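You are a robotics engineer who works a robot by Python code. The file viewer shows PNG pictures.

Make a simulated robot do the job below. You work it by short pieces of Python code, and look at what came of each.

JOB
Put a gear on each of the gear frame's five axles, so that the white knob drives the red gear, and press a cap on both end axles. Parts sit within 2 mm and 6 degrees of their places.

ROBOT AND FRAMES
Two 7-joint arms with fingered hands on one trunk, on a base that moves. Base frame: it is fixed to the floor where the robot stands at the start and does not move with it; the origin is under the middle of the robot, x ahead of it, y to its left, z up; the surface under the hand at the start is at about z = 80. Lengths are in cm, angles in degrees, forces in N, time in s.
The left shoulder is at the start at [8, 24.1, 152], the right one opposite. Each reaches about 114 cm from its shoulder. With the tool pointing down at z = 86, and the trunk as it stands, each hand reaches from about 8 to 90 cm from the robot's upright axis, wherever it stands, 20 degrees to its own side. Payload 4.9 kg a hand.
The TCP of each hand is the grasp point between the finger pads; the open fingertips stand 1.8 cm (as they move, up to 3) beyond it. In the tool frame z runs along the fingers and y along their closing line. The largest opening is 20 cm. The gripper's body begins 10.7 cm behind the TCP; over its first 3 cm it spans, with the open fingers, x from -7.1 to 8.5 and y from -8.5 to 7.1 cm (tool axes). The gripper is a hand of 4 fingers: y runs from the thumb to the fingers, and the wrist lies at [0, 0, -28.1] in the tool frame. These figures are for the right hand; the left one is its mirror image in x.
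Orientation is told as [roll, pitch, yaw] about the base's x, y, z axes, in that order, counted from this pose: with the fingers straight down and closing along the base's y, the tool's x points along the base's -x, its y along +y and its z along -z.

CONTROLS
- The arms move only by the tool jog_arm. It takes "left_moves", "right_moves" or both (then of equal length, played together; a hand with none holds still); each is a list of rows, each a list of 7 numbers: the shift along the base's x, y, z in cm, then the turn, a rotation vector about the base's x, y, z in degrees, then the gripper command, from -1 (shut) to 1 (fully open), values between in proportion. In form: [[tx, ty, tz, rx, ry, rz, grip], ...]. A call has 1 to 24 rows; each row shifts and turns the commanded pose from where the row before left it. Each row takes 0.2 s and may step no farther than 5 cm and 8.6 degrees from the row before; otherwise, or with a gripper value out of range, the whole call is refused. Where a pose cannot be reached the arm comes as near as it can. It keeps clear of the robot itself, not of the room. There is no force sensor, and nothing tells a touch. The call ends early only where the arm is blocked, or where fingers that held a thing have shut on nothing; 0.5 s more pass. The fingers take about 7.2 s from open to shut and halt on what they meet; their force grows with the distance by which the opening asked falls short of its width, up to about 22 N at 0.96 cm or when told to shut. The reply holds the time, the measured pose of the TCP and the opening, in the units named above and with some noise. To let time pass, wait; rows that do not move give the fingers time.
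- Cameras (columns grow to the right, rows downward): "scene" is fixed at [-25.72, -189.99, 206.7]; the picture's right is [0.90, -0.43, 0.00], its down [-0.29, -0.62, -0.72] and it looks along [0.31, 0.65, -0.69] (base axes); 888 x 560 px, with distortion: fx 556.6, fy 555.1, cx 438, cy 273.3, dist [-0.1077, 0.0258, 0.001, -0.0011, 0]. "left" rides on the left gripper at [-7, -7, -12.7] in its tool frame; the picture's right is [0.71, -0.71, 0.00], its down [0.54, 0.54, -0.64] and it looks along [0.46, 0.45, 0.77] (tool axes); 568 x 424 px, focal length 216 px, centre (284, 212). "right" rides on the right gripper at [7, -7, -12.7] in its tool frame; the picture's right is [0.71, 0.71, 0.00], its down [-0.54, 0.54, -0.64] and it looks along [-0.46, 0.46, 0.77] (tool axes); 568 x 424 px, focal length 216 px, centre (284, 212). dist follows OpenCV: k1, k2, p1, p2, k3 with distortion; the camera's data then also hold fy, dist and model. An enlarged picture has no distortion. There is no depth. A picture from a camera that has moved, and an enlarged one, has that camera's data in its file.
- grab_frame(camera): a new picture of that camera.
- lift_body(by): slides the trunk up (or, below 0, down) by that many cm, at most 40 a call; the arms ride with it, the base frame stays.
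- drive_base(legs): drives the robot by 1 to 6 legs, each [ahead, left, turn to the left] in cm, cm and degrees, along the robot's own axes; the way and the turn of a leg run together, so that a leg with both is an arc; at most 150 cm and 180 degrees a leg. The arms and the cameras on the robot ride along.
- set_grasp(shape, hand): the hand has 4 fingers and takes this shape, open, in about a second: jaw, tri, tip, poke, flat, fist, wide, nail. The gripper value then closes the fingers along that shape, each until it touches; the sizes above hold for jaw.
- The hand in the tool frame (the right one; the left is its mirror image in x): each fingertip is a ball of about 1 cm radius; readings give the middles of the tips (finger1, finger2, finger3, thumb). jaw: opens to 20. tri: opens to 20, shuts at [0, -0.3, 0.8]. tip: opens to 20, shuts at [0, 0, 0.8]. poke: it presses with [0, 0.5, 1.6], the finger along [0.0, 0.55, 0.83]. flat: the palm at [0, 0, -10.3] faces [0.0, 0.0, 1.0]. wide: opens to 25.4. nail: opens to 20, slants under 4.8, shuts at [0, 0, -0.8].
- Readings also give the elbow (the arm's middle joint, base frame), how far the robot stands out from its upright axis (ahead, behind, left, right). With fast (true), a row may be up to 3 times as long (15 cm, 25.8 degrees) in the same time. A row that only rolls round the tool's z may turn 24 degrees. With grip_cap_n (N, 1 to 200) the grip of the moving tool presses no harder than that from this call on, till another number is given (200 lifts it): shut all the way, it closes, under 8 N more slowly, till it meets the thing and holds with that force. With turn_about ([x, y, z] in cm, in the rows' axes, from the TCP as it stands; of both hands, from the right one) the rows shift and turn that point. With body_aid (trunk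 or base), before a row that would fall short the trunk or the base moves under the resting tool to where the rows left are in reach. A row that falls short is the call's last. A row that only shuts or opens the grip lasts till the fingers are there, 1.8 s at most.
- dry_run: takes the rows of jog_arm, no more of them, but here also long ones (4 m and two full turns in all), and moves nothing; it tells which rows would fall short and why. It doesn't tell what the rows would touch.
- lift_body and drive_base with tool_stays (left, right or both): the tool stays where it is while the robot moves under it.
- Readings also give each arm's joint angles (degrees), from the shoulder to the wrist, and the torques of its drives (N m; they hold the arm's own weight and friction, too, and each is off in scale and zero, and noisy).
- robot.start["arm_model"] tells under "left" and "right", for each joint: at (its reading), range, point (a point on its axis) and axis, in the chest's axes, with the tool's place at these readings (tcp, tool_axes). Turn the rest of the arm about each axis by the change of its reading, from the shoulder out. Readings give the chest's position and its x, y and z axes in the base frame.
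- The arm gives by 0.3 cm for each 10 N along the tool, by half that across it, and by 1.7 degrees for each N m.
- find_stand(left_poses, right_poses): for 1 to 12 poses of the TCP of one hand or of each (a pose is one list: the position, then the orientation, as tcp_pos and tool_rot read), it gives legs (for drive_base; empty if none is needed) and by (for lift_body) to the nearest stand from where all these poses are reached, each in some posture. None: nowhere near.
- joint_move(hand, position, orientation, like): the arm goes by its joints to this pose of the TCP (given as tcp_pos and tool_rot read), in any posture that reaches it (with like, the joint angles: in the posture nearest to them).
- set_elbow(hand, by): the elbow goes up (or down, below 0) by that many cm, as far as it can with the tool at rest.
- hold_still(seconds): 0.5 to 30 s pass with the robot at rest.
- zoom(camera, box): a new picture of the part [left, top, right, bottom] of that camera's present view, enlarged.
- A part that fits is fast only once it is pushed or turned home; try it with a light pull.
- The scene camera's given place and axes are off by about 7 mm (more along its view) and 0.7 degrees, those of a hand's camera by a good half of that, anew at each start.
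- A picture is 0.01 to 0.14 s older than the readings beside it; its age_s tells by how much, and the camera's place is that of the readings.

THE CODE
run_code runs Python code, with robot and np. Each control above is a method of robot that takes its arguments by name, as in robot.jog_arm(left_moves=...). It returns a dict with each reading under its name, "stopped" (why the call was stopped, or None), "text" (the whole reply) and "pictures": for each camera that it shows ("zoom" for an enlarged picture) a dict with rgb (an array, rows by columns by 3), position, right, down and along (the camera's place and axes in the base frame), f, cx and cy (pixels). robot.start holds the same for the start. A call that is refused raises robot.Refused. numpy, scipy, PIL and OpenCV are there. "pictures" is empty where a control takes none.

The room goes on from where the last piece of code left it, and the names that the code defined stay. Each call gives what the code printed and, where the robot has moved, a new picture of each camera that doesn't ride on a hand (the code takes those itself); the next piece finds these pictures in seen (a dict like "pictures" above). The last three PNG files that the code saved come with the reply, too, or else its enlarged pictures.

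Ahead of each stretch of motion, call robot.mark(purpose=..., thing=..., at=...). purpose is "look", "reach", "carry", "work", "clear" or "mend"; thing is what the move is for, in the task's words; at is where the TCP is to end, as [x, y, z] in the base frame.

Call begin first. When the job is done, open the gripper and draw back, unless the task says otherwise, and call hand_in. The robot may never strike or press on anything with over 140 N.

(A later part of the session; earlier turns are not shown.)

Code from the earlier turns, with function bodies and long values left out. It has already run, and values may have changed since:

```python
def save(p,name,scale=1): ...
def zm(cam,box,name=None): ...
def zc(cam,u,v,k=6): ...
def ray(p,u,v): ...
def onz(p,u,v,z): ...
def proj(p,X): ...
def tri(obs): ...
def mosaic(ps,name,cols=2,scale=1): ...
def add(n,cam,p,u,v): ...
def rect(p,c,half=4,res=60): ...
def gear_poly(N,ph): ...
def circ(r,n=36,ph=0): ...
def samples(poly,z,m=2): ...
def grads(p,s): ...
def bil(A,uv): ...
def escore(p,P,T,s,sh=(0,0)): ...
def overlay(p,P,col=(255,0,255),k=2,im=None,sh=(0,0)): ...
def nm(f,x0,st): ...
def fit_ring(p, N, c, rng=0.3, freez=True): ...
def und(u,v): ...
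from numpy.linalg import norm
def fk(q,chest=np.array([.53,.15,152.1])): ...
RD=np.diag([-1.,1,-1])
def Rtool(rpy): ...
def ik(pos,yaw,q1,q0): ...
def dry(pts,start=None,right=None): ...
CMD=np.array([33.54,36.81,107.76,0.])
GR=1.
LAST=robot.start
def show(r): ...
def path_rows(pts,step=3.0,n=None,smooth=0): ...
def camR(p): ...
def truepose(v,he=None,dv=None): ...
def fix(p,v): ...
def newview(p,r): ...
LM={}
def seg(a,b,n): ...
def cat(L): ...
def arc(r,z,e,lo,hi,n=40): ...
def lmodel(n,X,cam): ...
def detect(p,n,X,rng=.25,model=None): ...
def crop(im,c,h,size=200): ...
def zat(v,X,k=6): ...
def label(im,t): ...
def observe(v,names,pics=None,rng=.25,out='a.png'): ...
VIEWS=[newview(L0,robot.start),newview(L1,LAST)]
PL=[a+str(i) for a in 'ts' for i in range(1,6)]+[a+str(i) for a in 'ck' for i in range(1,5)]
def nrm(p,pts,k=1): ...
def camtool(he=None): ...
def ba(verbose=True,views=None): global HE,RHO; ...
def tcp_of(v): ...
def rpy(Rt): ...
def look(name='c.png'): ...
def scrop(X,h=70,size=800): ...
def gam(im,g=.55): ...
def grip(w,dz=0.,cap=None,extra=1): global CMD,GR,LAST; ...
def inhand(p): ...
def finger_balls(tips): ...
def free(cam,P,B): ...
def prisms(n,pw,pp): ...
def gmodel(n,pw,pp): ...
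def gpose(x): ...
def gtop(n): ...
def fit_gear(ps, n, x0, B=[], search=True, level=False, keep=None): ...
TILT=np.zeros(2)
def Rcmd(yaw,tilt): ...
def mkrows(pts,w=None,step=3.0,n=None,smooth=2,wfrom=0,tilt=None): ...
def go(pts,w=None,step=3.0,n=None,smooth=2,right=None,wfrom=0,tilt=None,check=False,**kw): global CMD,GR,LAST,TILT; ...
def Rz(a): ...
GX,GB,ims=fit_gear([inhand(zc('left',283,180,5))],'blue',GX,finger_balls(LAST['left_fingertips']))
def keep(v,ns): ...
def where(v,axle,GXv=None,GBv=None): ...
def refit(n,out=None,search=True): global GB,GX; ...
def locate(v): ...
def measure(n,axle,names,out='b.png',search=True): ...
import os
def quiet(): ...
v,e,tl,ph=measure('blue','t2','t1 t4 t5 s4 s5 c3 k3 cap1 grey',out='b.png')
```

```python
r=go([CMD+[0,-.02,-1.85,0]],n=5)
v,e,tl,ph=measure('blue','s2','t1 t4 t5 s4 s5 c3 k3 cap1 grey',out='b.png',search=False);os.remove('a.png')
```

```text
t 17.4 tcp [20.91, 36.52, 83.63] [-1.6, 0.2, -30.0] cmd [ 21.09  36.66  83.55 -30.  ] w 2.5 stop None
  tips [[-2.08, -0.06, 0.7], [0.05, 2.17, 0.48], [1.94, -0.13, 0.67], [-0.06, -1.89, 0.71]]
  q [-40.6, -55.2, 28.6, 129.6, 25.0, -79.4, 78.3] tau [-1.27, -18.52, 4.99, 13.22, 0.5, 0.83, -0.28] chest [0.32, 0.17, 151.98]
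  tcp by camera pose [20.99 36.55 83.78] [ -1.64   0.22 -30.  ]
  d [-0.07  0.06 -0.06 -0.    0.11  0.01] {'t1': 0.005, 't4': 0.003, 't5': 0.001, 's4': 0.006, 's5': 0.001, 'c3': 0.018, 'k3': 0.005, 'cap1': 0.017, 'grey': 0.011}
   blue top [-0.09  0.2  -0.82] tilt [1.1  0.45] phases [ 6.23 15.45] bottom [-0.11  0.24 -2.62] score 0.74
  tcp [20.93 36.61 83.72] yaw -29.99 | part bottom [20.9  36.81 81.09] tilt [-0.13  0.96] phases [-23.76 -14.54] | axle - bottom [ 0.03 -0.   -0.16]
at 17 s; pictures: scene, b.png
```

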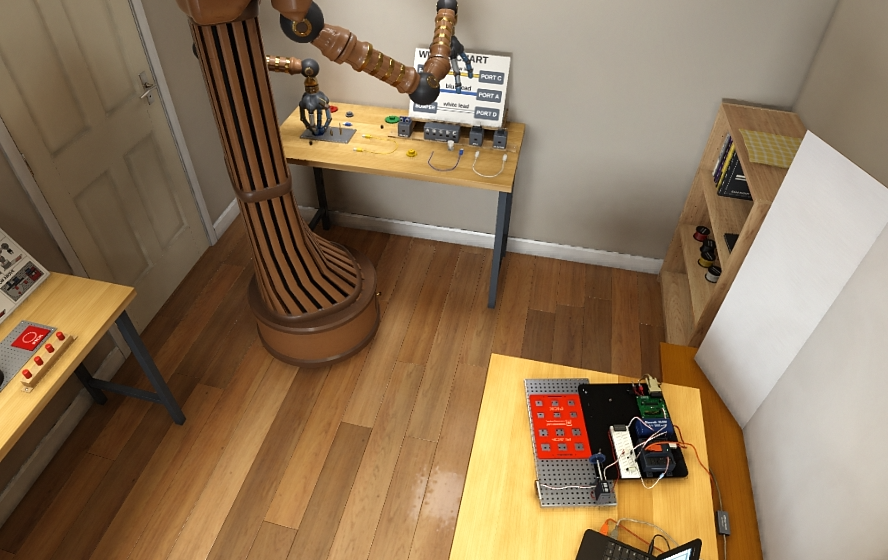

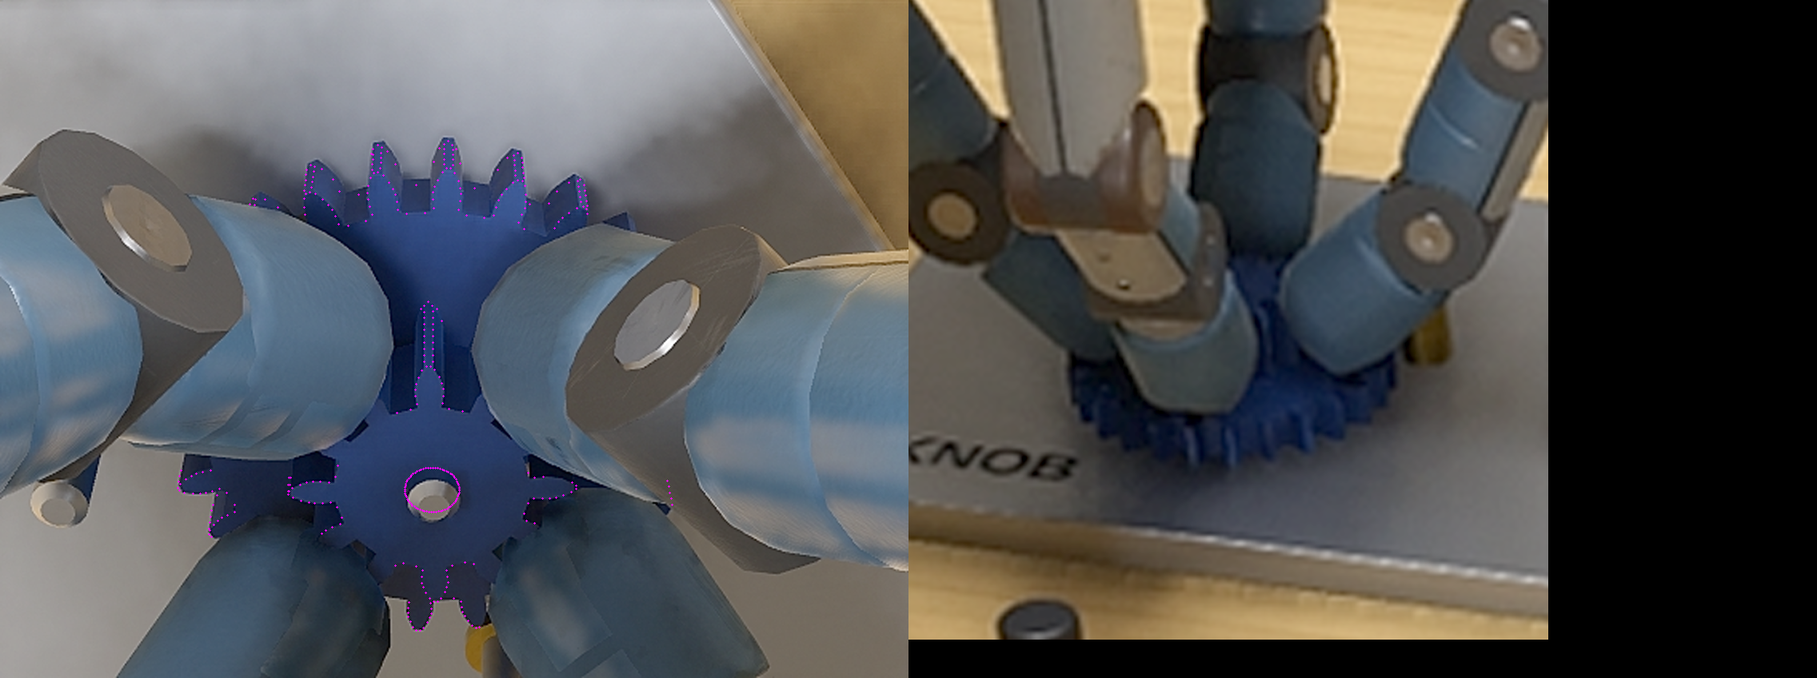

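```python
robot.mark(purpose='clear',thing='blue gear',at=[23,34.5,90])
r=grip(3.4)
r=go([[21.1,36.66,88.6,-30],[23.5,34.2,90,-29]],tilt=[0,0],step=2)
v=look();
observe(v,PL+['cap1','grey'],rng=.25)
```

```text
t 18.9 tcp [21.09, 36.68, 83.58] [-1.6, 0.2, -30.0] cmd [ 21.09  36.66  83.55 -30.  ] w 3.2 stop None
  tips [[-2.53, -0.01, 0.82], [0.09, 2.28, 0.69], [2.44, -0.09, 0.7], [0.01, -2.44, 0.84]]
  q [-40.6, -55.2, 28.6, 129.5, 25.1, -79.3, 78.2] tau [-0.99, -20.68, 5.39, 11.84, 0.47, 0.05, -0.27] chest [0.34, 0.15, 151.98]
t 20.5 tcp [23.46, 34.07, 90.0] [0.1, 0.2, -29.0] cmd [ 23.5  34.2  90.  -29. ] w 3.44 stop None
  tips [[-2.6, 0.0, 0.93], [-0.01, 2.69, 0.71], [2.64, 0.04, 0.83], [0.04, -2.73, 0.83]]
  q [-41.7, -53.1, 30.1, 138.7, 23.4, -89.7, 83.4] tau [-1.09, -19.14, 5.22, 12.47, 0.18, 0.29, -0.3] chest [0.5, 0.27, 151.88]
  tcp by camera pose [23.34 33.98 90.02] [  0.05   0.13 -29.  ]
at 21 s; pictures: scene, c.png, a.png
```

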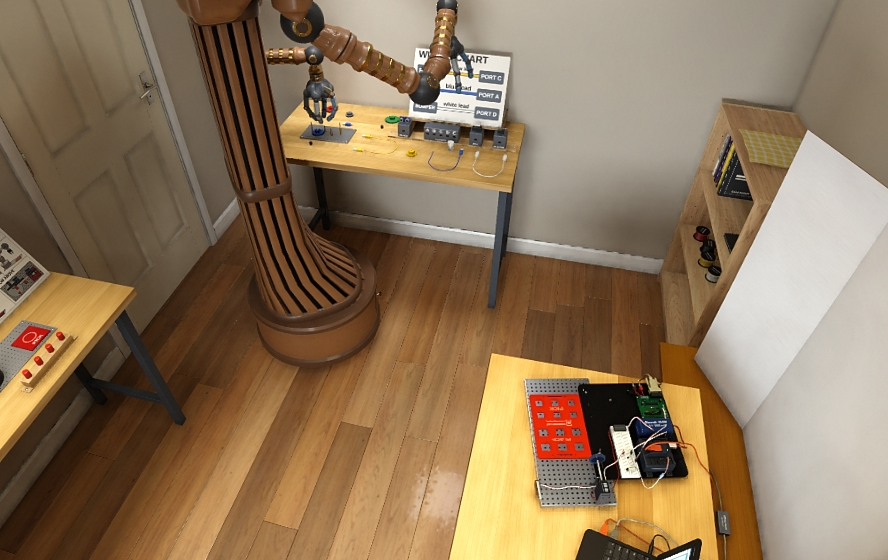

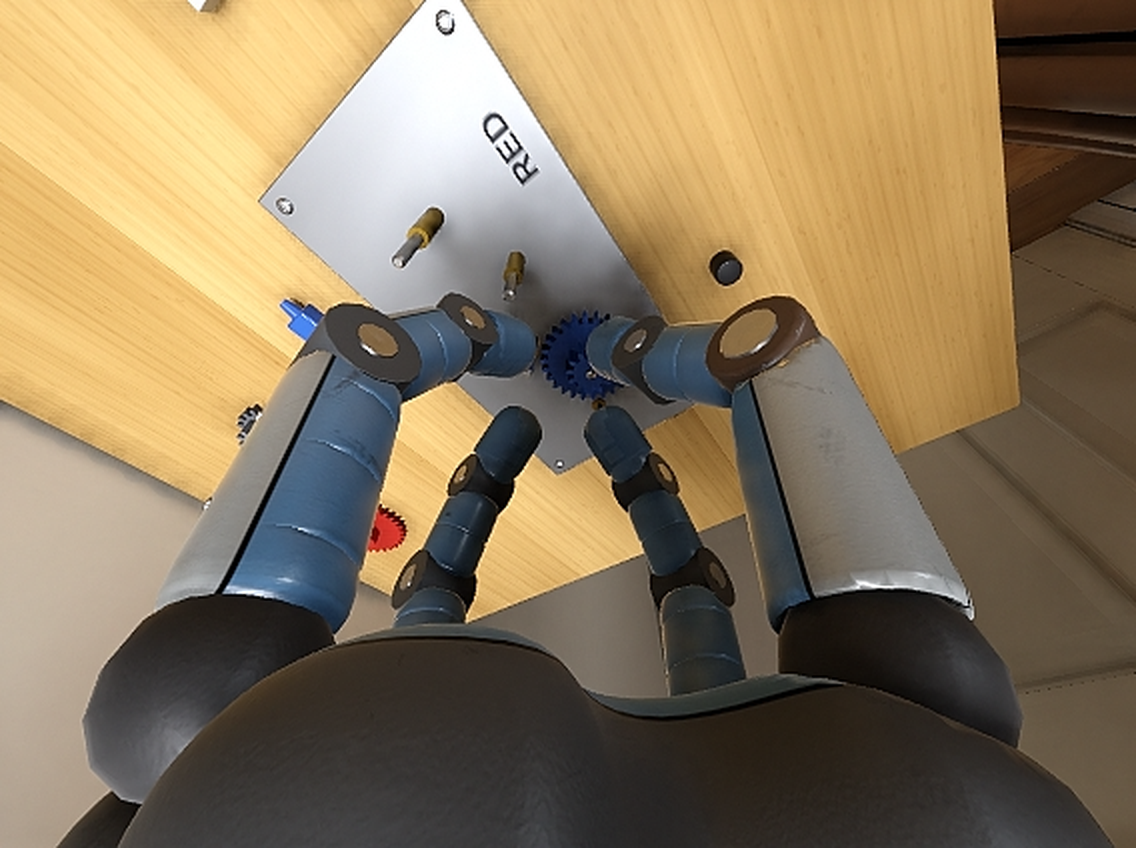

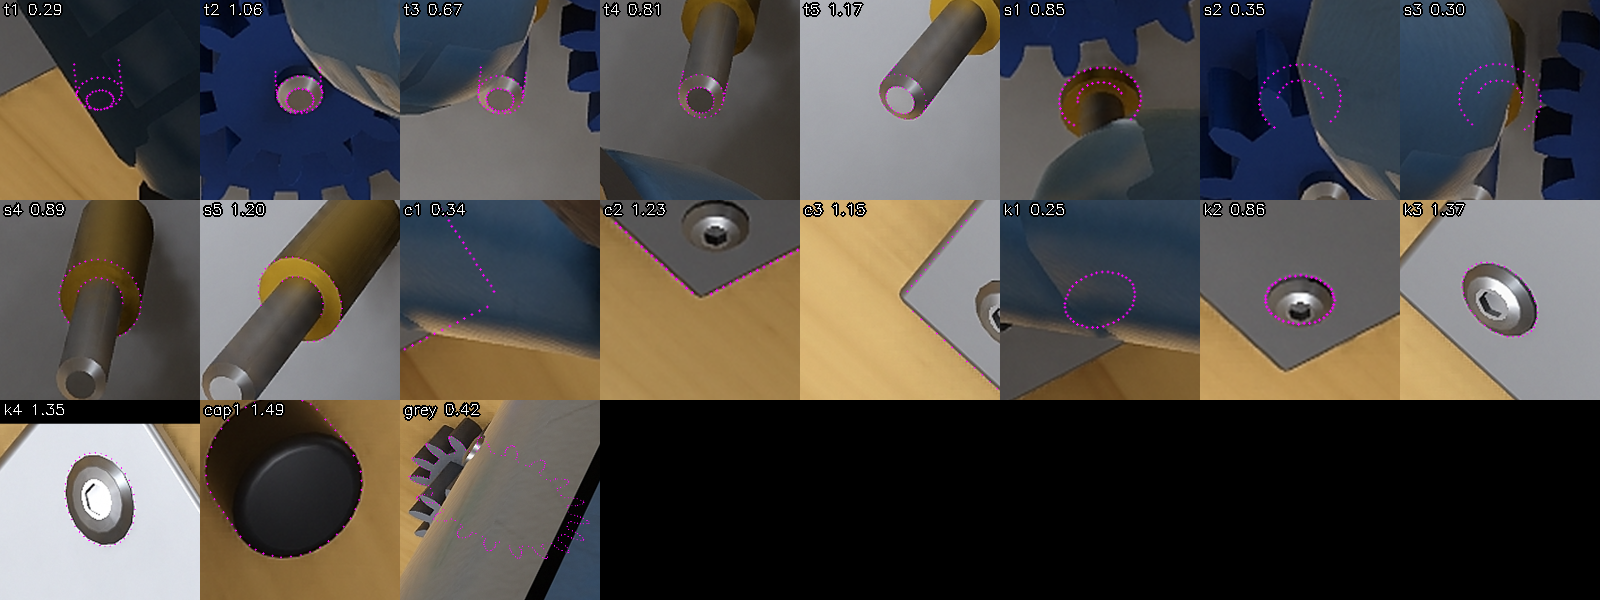

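```python
import inspect
ba.__code__=ba.__code__  # unchanged solver
keep(v,'t2 t3 t4 t5 s1 s4 s5 c2 c3 k2 k3 k4 cap1');VIEWS.append(v);ba()
def wballs(v):
    t,Rt=tcp_of(v);RH=Rt@RD;return [(t+RH@c,r) for c,r in finger_balls(v['tips'])]
ON={}
def fit_world(v,n,top,ph,search=False,level=True,k=6,B=[]):
    top=np.array(top,float);p=zat(v,top-[0,0,1.0],k)
    return fit_gear([p],n,[*top,0,0,*ph],wballs(v)+B,search=search,level=level)
x,b,ims=fit_world(v,'blue',LM['s2']+[0,0,1.8],[-23.8,-14.5]);ON['blue']=x;print(b-LM['s2'])
mosaic([ims[0],gam(scrop(LM['t2']),.7)],'a.png',2,.7)
def rpark(n):
    t=np.linspace(0,1,n+1);t=t-.25*np.sin(2*np.pi*t)/(2*np.pi)
    return [[float(-2*d),float(-33*d),0,0,0,0,1] for d in np.diff(t)]
robot.mark(purpose='reach',thing='yellow gear',at=[52.8,3.4,82.8])
r=go([[30,27.5,90.3,-26],[50,6.2,87.5,-15.5],[52.8,3.4,85.8,-13.9]],right=rpark,check=True)
v=look('b.png')
```

```text
2 [-0.02  0.08 -0.01  0.05  0.03 -0.13] {'blue': 0.006, 'grey': 0.004, 'red': 0.003, 'green': 0.005, 'cap2': 0.014, 't5': 0.003, 't4': 0.003} [-0.25 -1.14 -0.43  0.15]
3 [-0.02 -0.07 -0.03  0.04  0.03 -0.01] {'t1': 0.005, 't4': 0.002, 't5': 0.002, 's4': 0.009, 's5': 0.007, 'c2': 0.028, 'c3': 0.013, 'k3': 0.006, 'cap1': 0.009, 'grey': 0.009} [-1.46]
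4 [-0.04  0.04  0.03  0.04  0.05  0.02] {'t2': 0.004, 't3': 0.002, 't4': 0.002, 't5': 0.003, 's1': 0.038, 's4': 0.005, 's5': 0.003, 'c2': 0.017, 'c3': 0.02, 'k2': 0.012, 'k3': 0.002, 'k4': 0.005, 'cap1': 0.005} []
HE [ 0.29  0.05 -0.18  0.01  0.17  0.45] [0.04 0.04 0.08 0.07 0.09 0.09] rho 1.041 cost 34.3
{'blue': [46.98, 38.89, 80.61], 'c1': [12.55, 37.63, 80.79], 'cap1': [15.62, 30.18, 81.25], 'cap2': [49.62, 30.55, 81.25], 'green': [56.82, 35.54, 80.61], 'grey': [39.89, 48.56, 80.61], 'k1': [13.64, 37.78, 80.77], 'red': [33.75, 58.25, 80.61], 's1': [19.23, 40.15, 80.89], 's2': [20.96, 36.77, 80.92], 's3': [24.36, 36.89, 81.93], 's4': [26.09, 32.61, 82.94], 's5': [30.2, 31.66, 83.94], 't1': [19.23, 40.15, 85.71], 't2': [20.96, 36.77, 83.17], 't3': [24.36, 36.89, 84.16], 't4': [26.09, 32.61, 85.16], 't5': [30.2, 31.66, 86.76]}
[np.float64(3.793), np.float64(3.405), np.float64(4.614), np.float64(4.217)]
   blue top [20.94 36.82 82.79] tilt [0. 0.] phases [-25.99 -16.73] bottom [20.94 36.82 80.99] score 0.83
[-0.02  0.05  0.07]
t 25.3 tcp [52.68, 3.34, 85.96] [-0.1, 0.2, -14.0] cmd [ 52.8   3.4  85.8 -13.9] w 3.44 stop None
  tips [[-2.6, 0.0, 0.93], [-0.01, 2.69, 0.71], [2.64, 0.04, 0.83], [0.04, -2.73, 0.83]]
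  q [-53.3, 5.6, 30.8, 99.8, -2.9, -104.6, 98.0] tau [-0.82, 18.4, 0.8, 13.62, 0.17, 0.3, -0.25] chest [0.54, -0.14, 151.96]
  tcp by camera pose [52.75  3.17 86.05] [ -0.03   0.19 -13.95]
at 25 s; pictures: scene, a.png, b.png
```

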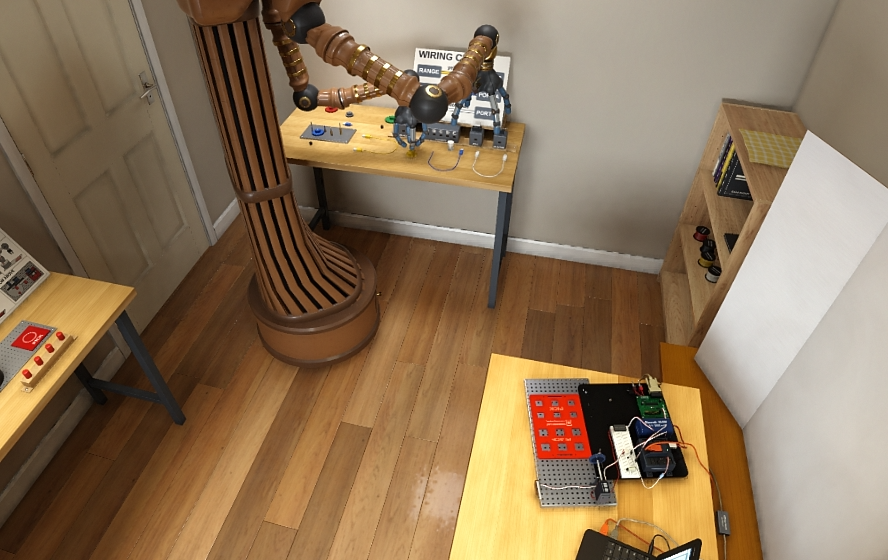

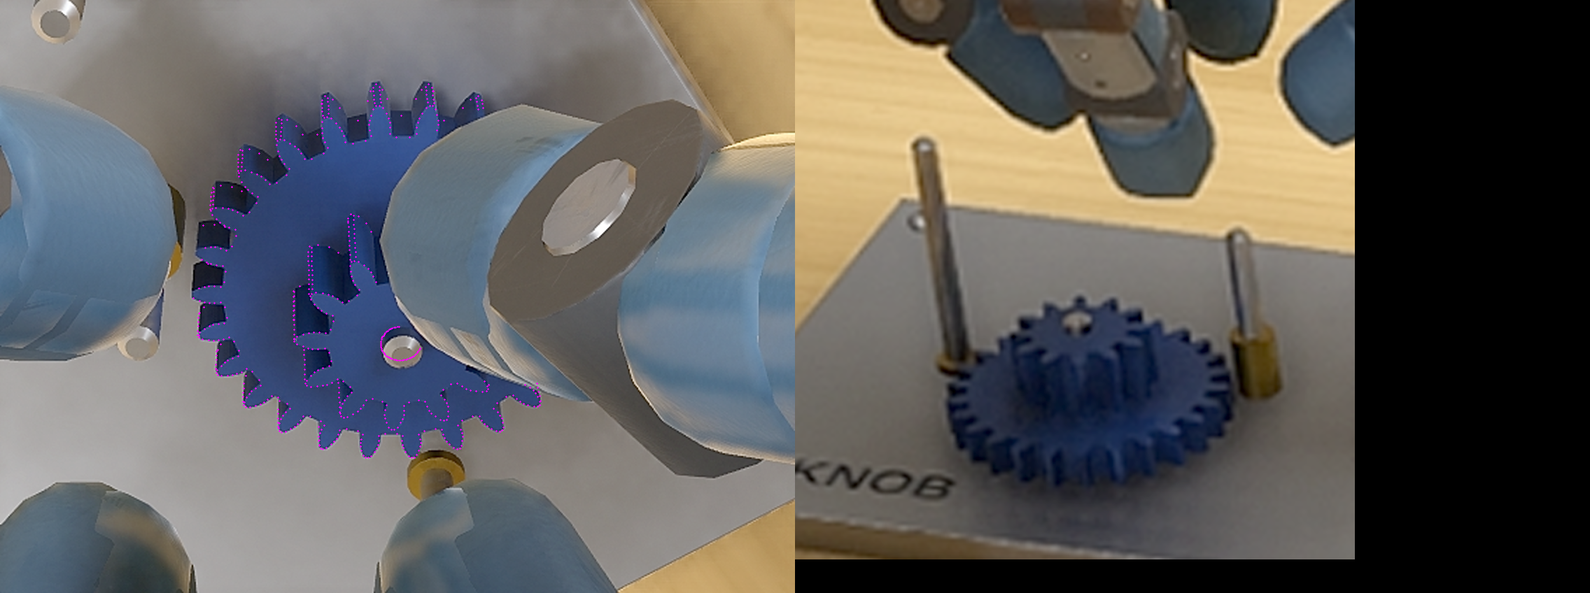

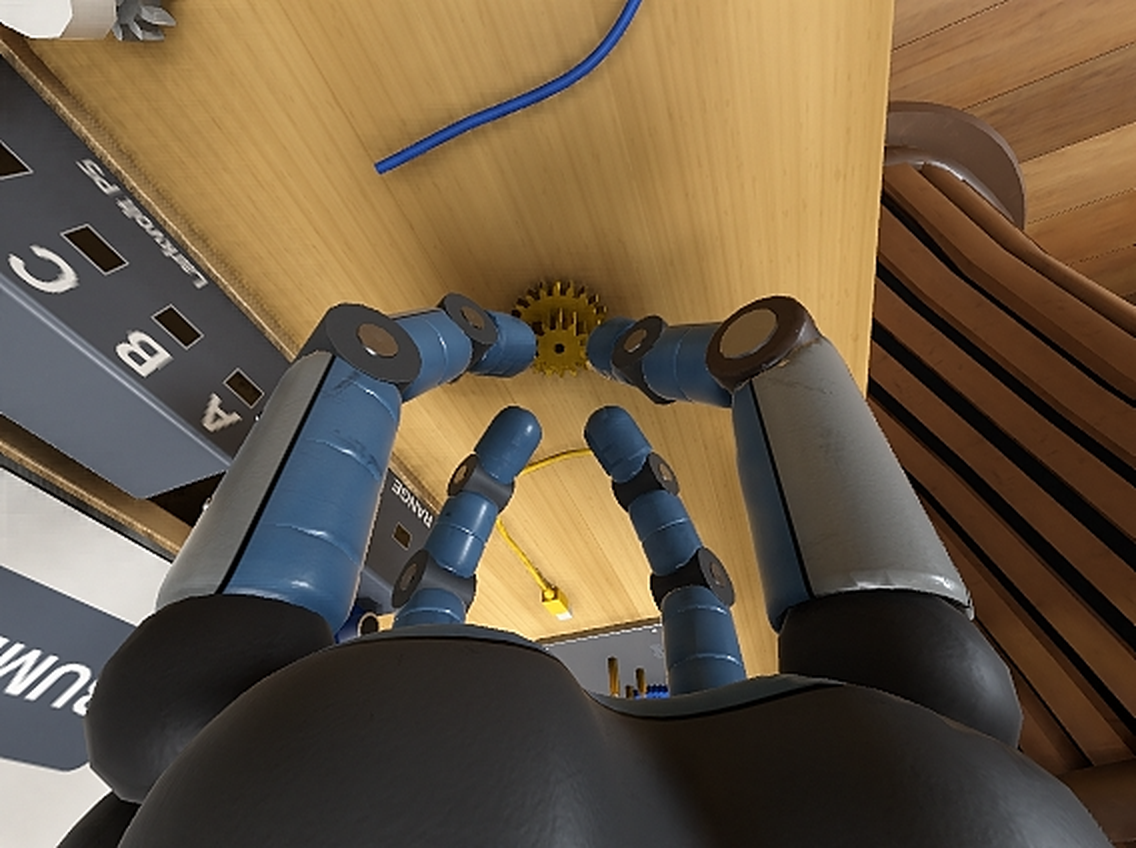

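```python
WANT=np.array([-.08,.08,-.97])
def aim(v,n,top,ph,search=True,want=None):
    x,b,ims=fit_world(v,n,top,ph,search=search,k=5)
    t,Rt=tcp_of(v);RH=Rt@RD;y=rpy(Rt)[2]
    d=x[:3]-(t+RH@(WANT if want is None else want));dy=(x[6]+15-y+15)%30-15
    print('  in hand',RH.T@(x[:3]-t),'move',d,'turn %.1f'%dy);return x,d,dy,ims[0]
x,d,dy,im=aim(v,'yellow',[52.8,3.4,81.8],[9.2,1.1])
assert norm(d[:2])<.8 and abs(d[2]+3.25)<.4
r=go([CMD+[d[0],d[1],d[2]*.4,dy],CMD+[*d,dy]+[0,0,.06,0]],step=1.,smooth=0)
v=look(None);x,d,dy,im=aim(v,'yellow',x[:3],x[5:])
mosaic([im,gam(scrop(x[:3]),.7)],'a.png',2,.7)
```

```text
yellow top [52.86  3.29 81.76] tilt [0. 0.] phases [8.77 0.66] bottom [52.86  3.29 79.96] score 0.84
  in hand [ 0.09  0.14 -4.29] move [ 0.17  0.02 -3.32] turn -0.4
t 26.7 tcp [52.87, 3.31, 82.6] [0.0, 0.3, -14.0] cmd [ 52.97   3.42  82.54 -14.3 ] w 3.44 stop None
  tips [[-2.6, 0.0, 0.93], [-0.01, 2.69, 0.71], [2.64, 0.04, 0.83], [0.04, -2.73, 0.83]]
  q [-52.9, 5.4, 30.5, 95.3, -2.7, -100.0, 98.1] tau [-1.33, 17.57, 0.81, 14.12, 0.26, 0.29, -0.25] chest [0.55, -0.16, 151.96]
  tcp by camera pose [52.89  3.39 82.62] [ -0.1    0.27 -13.94]
   yellow top [52.76  3.49 81.72] tilt [0. 0.] phases [8.82 0.6 ] bottom [52.76  3.49 79.92] score 0.87
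  in hand [-0.15  0.07 -0.9 ] move [-0.07  0.    0.07] turn -0.5
at 27 s; pictures: scene, a.png
```

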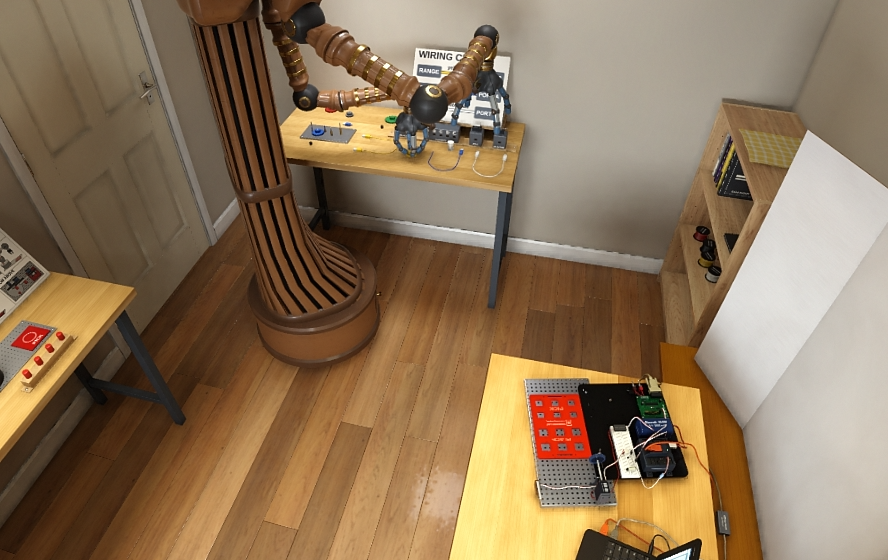

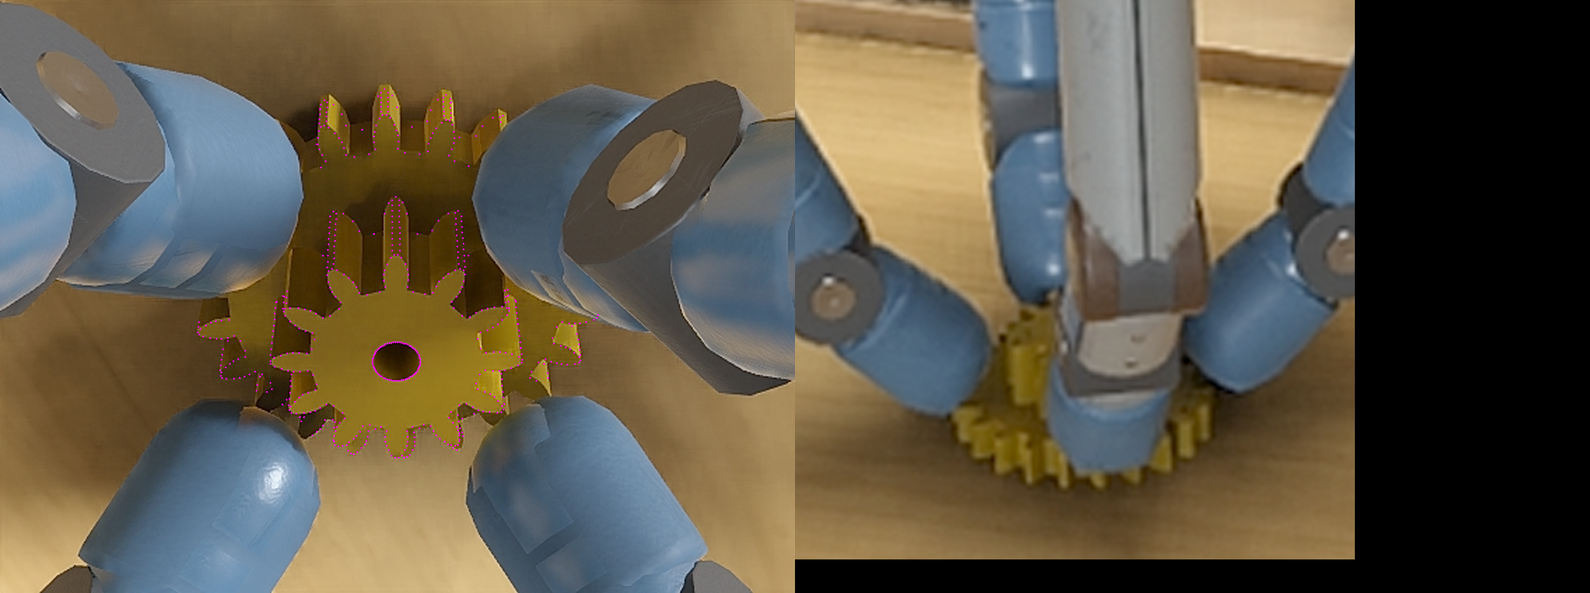

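```python
def close(d,cap=12,extra=2):
    global GR,LAST,CMD
    rows=[[*map(float,d),0,0,0,GR]] if norm(d)>.04 else []
    if rows: CMD=CMD+[*d,0]
    GR=-1.;LAST=robot.jog_arm(left_moves=rows+[[0,0,0,0,0,0,GR]]*extra,grip_cap_n=cap);show(LAST)
close(d+[0,0,.02])
GX=np.array([-.1,.1,-.9,0,0,x[5]+14,x[6]+14]);im=refit('yellow')
mosaic([im,gam(scrop(x[:3]),.7)],'a.png',2,.7)
```

```text
t 28.3 tcp [52.8, 3.19, 82.62] [0.0, 0.2, -14.0] cmd [ 52.9    3.43  82.63 -14.3 ] w 2.57 stop None
  tips [[-1.97, -0.01, 0.63], [-0.04, 2.01, 0.68], [2.17, 0.01, 0.68], [0.0, -1.98, 0.65]]
  q [-52.9, 5.3, 30.5, 95.5, -2.6, -100.0, 98.2] tau [-0.98, 19.07, 0.96, 14.02, 0.2, 0.14, -0.29] chest [0.55, -0.16, 151.96]
   yellow top [-0.12  0.1  -0.82] tilt [-0.36  0.85] phases [ 6.82 15.09] bottom [-0.14  0.09 -2.62] score 0.88
at 28 s; pictures: scene, a.png
```

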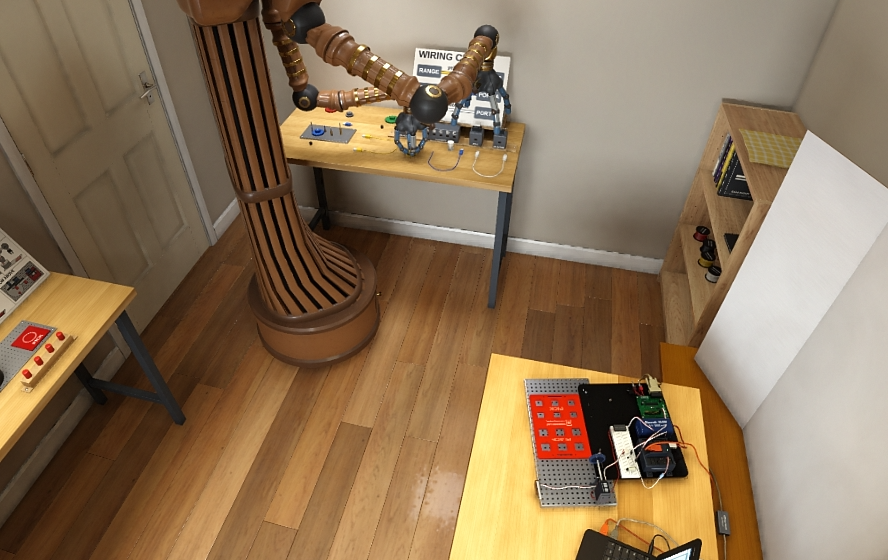

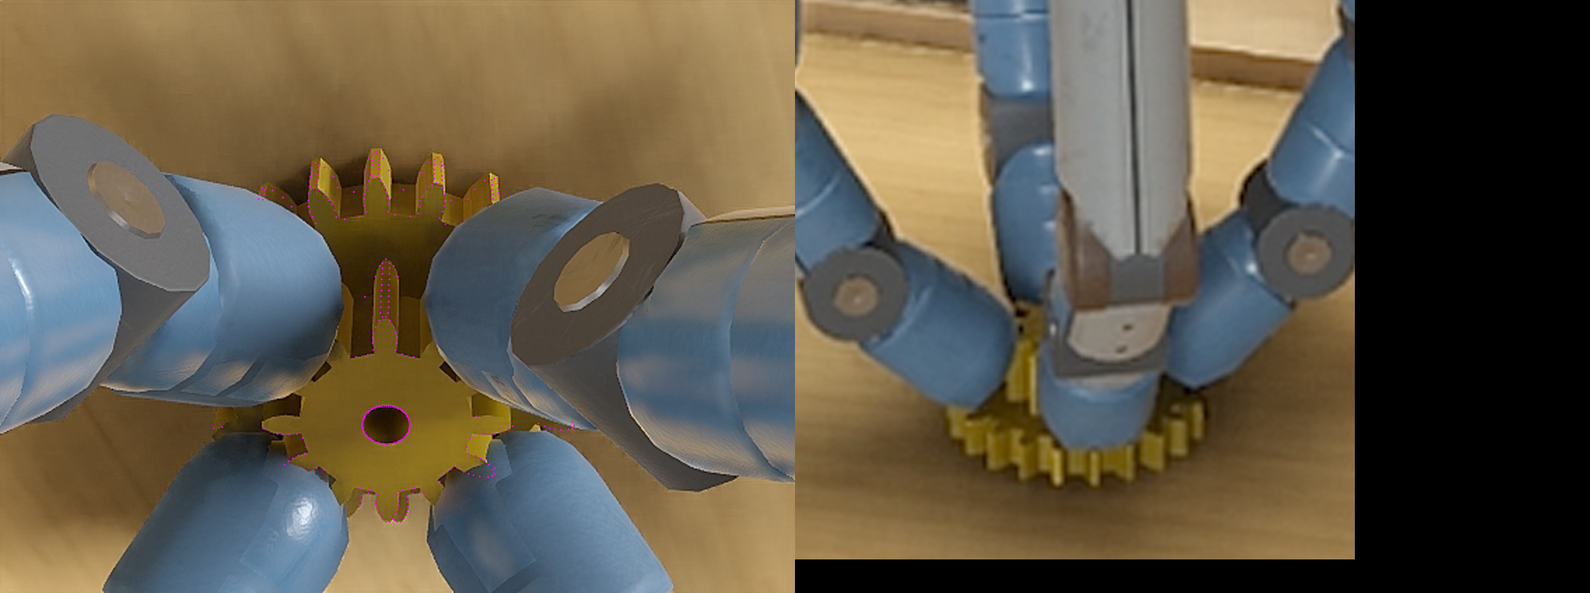

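```python
def mesh_phase(i_from,ph_from,N_from,i_to,N_to):
    d=LM['t%d'%i_to]-LM['t%d'%i_from];th=np.degrees(np.arctan2(d[1],d[0]))
    a=(ph_from-th)/(360/N_from);return (th+180+(0.5-a)*360/N_to)%(360/N_to)
def wrap(a,per): return (a+per/2)%per-per/2
need=mesh_phase(2,ON['blue'][6],12,3,22)
yaw=-38+wrap(need-GX[5]+38,360/22);print(need,yaw)
tg=LM['t3']-Rz(yaw)@GB+[.12,.05,.8];tl=-(Rz(yaw)@np.r_[GX[3:5],0])[:2]-[0,.2]
robot.mark(purpose='carry',thing='yellow gear',at=[24.4,36.7,84.6])
r=go([CMD+[0,0,3,0],[44,13.8,90.2,-20],[26.5,34.3,90.4,yaw+1],[tg[0],tg[1],89.3,yaw],[*tg,yaw]],tilt=tl,check=True)
v=look('c.png');observe(v,PL+['cap1','grey'],rng=.25);im=refit('yellow')
```

```text
3.9947972677537535 -35.55430859636718
t 32.9 tcp [24.54, 36.68, 87.74] [0.1, -0.6, -35.6] cmd [ 24.54  36.78  87.58 -35.55] w 2.55 stop None
  tips [[-1.97, -0.1, 0.67], [-0.03, 1.9, 0.63], [2.05, -0.25, 0.68], [-0.02, -2.07, 0.75]]
  q [-41.7, -52.8, 33.0, 133.6, 25.8, -85.4, 72.8] tau [-0.71, -19.31, 6.21, 12.79, 0.33, 0.3, -0.3] chest [0.38, 0.03, 152.06]
  tcp by camera pose [24.19 36.61 87.68] [  0.11  -0.69 -35.6 ]
   yellow top [-0.12  0.01 -0.84] tilt [1.99 0.33] phases [ 6.96 15.06] bottom [-0.13  0.07 -2.64] score 0.98
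at 33 s; pictures: scene, c.png, a.png
```

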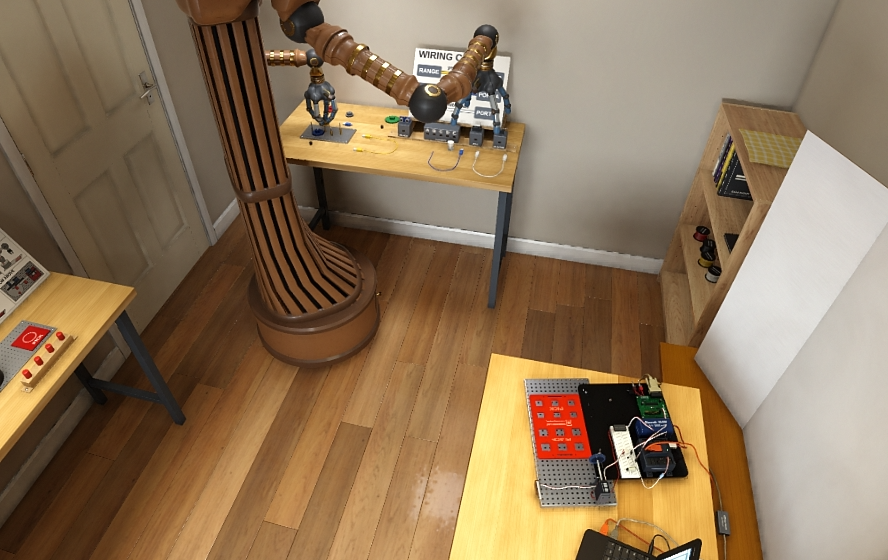

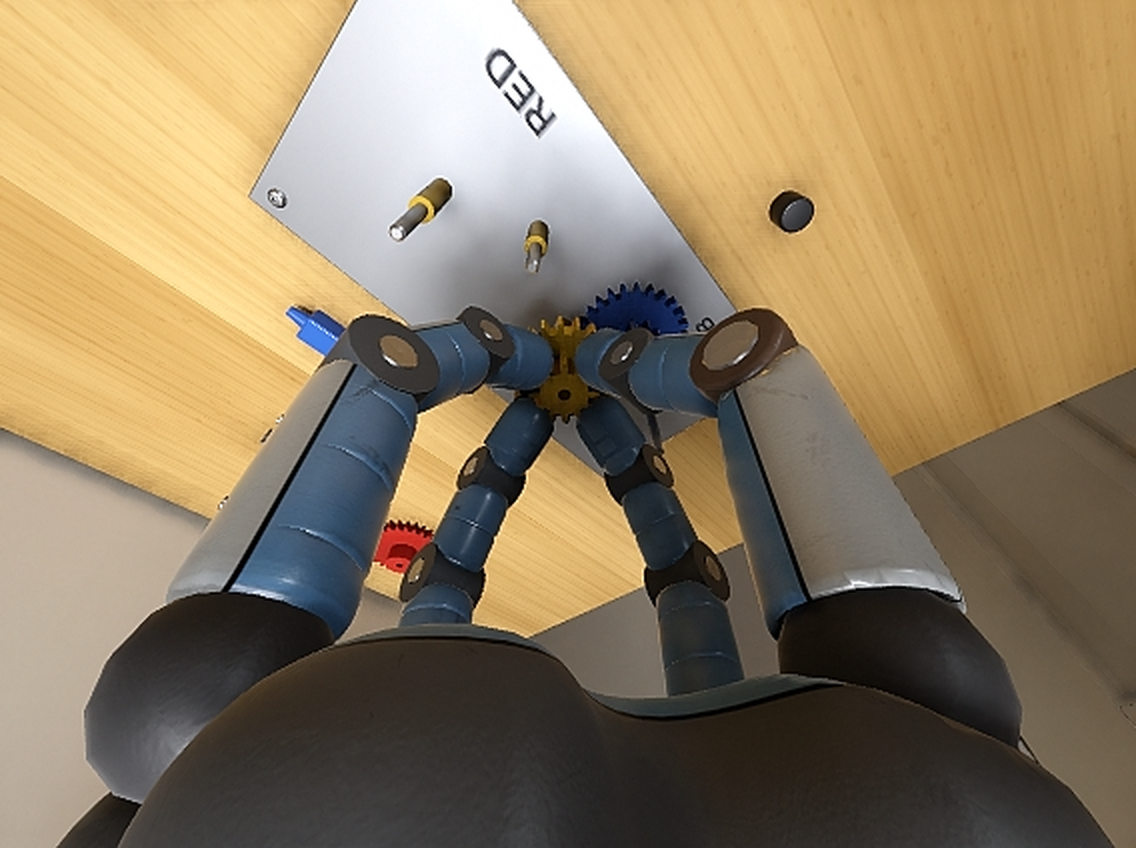

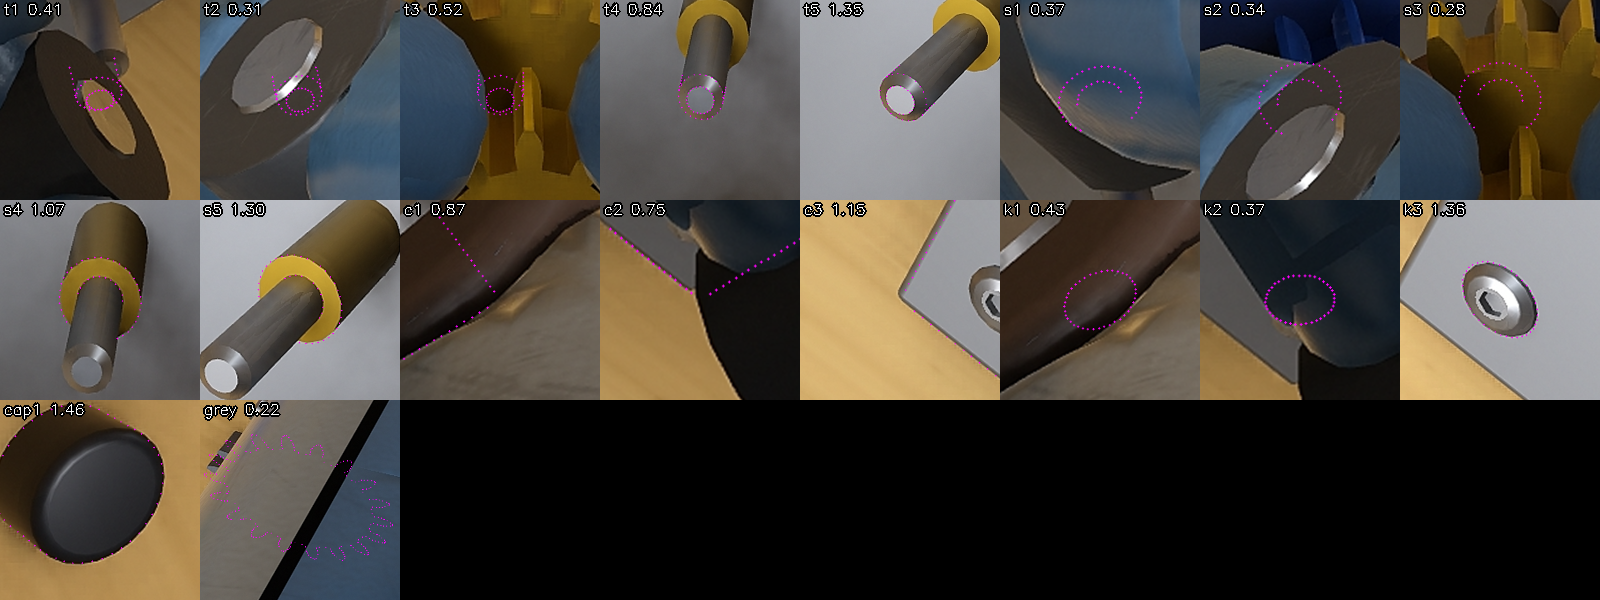

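```python
NS='t4 t5 s4 s5 c3 k3 cap1'
keep(v,NS);locate(v);e,tl,ph=where(v,'t3')
x,b,ims=fit_world(v,'blue',ON['blue'][:3],ON['blue'][5:])
r=go([CMD+[e[0],e[1],e[2]+.3,wrap(need-ph[0],360/22)]],n=3,tilt=TILT-tl)
v,e,tl,ph=measure('yellow','t3',NS);os.remove('a.png');print(wrap(need-ph[0],360/22))
```

```text
d [ 0.16  0.01  0.   -0.02  0.01  0.01] {'t4': 0.003, 't5': 0.001, 's4': 0.006, 's5': 0.004, 'c3': 0.03, 'k3': 0.011, 'cap1': 0.004}
  tcp [24.36 36.62 87.69] yaw -35.60 | part bottom [24.32 36.74 85.04] tilt [ 1.47 -1.51] phases [-28.64 -20.53] | axle - bottom [ 0.04  0.14 -0.88]
   blue top [20.95 36.82 82.76] tilt [0. 0.] phases [-26.15 -16.62] bottom [20.95 36.82 80.96] score 0.72
t 33.7 tcp [24.37, 36.8, 87.03] [-1.8, -0.4, -35.6] cmd [ 24.59  36.93  87.   -35.65] w 2.53 stop None
  tips [[-1.97, -0.1, 0.67], [-0.03, 1.9, 0.63], [2.05, -0.25, 0.68], [-0.02, -2.07, 0.75]]
  q [-42.2, -52.1, 34.3, 132.0, 28.3, -85.8, 71.6] tau [-1.19, -19.44, 6.19, 12.25, 0.27, 0.09, -0.24] chest [0.41, 0.05, 152.06]
  tcp by camera pose [24.46 36.79 87.03] [ -1.88  -0.45 -35.47]
  d [-0.02  0.    0.02 -0.01 -0.01 -0.06] {'t4': 0.003, 't5': 0.001, 's4': 0.003, 's5': 0.005, 'c3': 0.048, 'k3': 0.005, 'cap1': 0.012}
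   yellow top [-0.12 -0.01 -0.85] tilt [1.75 0.09] phases [ 7.19 15.4 ] bottom [-0.12  0.05 -2.65] score 0.95
  tcp [24.45 36.79 87.05] yaw -35.53 | part bottom [24.34 36.82 84.4 ] tilt [-0.33 -0.23] phases [-28.35 -20.13] | axle - bottom [ 0.02  0.07 -0.24]
-0.3849684203109067
at 34 s; pictures: scene, b.png
```

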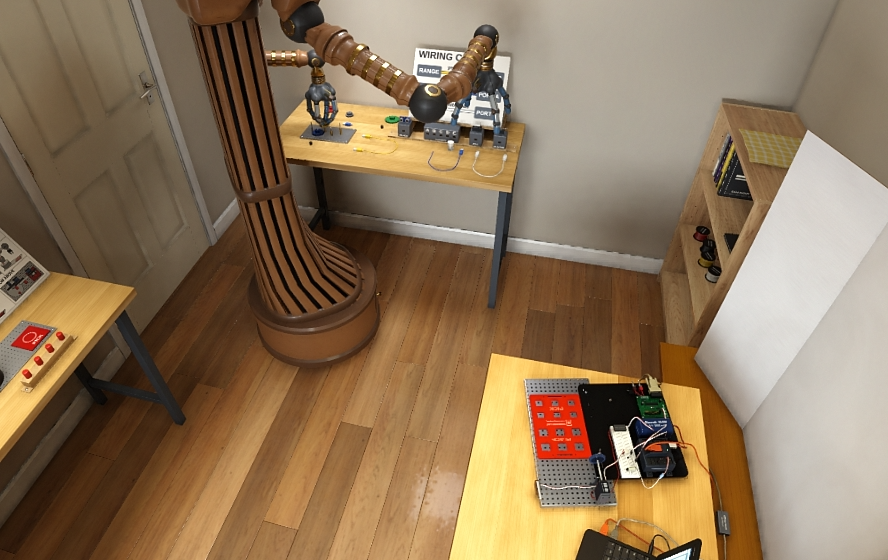

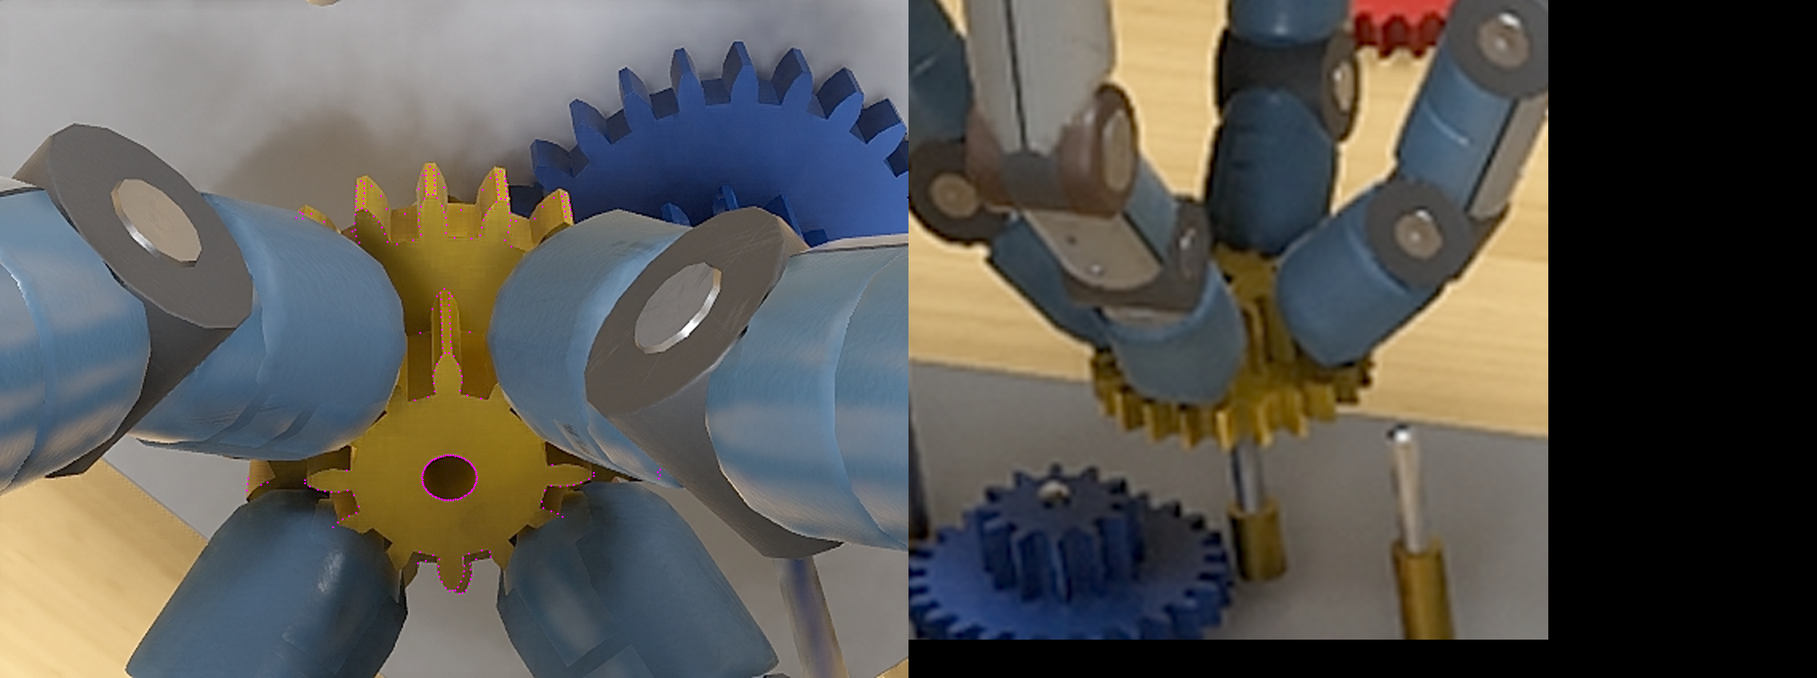

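```python
def rows_(steps,tilt=None):
    global CMD,LAST,TILT
    rows=[];T1=TILT if tilt is None else np.array(tilt);y=CMD[3];T=TILT
    for s in steps:
        rv=np.degrees((Rcmd(y+s[3],T1)*Rcmd(y,T).inv()).as_rotvec());y+=s[3];T=T1
        rows.append([*map(float,s[:3]),*map(float,rv),float(GR)])
    LAST=robot.jog_arm(left_moves=rows);CMD=CMD+np.sum(steps,0);TILT=T1;show(LAST)
    if LAST['stopped']: print(LAST['text'])
rows_([[.02,.10,-.05,-.3],[0,0,-.12,0],[0,0,-.2,0],[0,0,-.3,0]])
v,e,tl,ph=measure('yellow','t3',NS);os.remove('a.png');print(wrap(need-ph[0],360/22))
```

```text
t 34.9 tcp [24.48, 36.99, 86.42] [-1.8, -0.3, -36.1] cmd [ 24.61  37.03  86.33 -35.95] w 2.55 stop None
  tips [[-1.97, -0.1, 0.67], [-0.03, 1.9, 0.63], [2.05, -0.25, 0.68], [-0.02, -2.07, 0.75]]
  q [-42.8, -52.1, 34.3, 130.9, 28.3, -85.0, 71.3] tau [-0.75, -18.28, 6.25, 12.02, -0.02, 0.56, -0.31] chest [0.39, 0.04, 152.07]
  tcp by camera pose [24.51 36.86 86.33] [ -1.8   -0.43 -36.08]
  d [ 0.01  0.07  0.04 -0.02  0.06  0.01] {'t4': 0.003, 't5': 0.003, 's4': 0.006, 's5': 0.003, 'c3': 0.024, 'k3': 0.01, 'cap1': 0.017}
   yellow top [-0.11 -0.03 -0.81] tilt [0.  0.7] phases [ 7.17 15.3 ] bottom [-0.13 -0.03 -2.61] score 0.94
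  tcp [24.52 36.93 86.37] yaw -36.06 | part bottom [24.36 36.91 83.76] tilt [-1.31  1.34] phases [-28.89 -20.76] | axle - bottom [-0.   -0.02  0.4 ]
0.1570420672307531
at 35 s; pictures: scene, b.png
```

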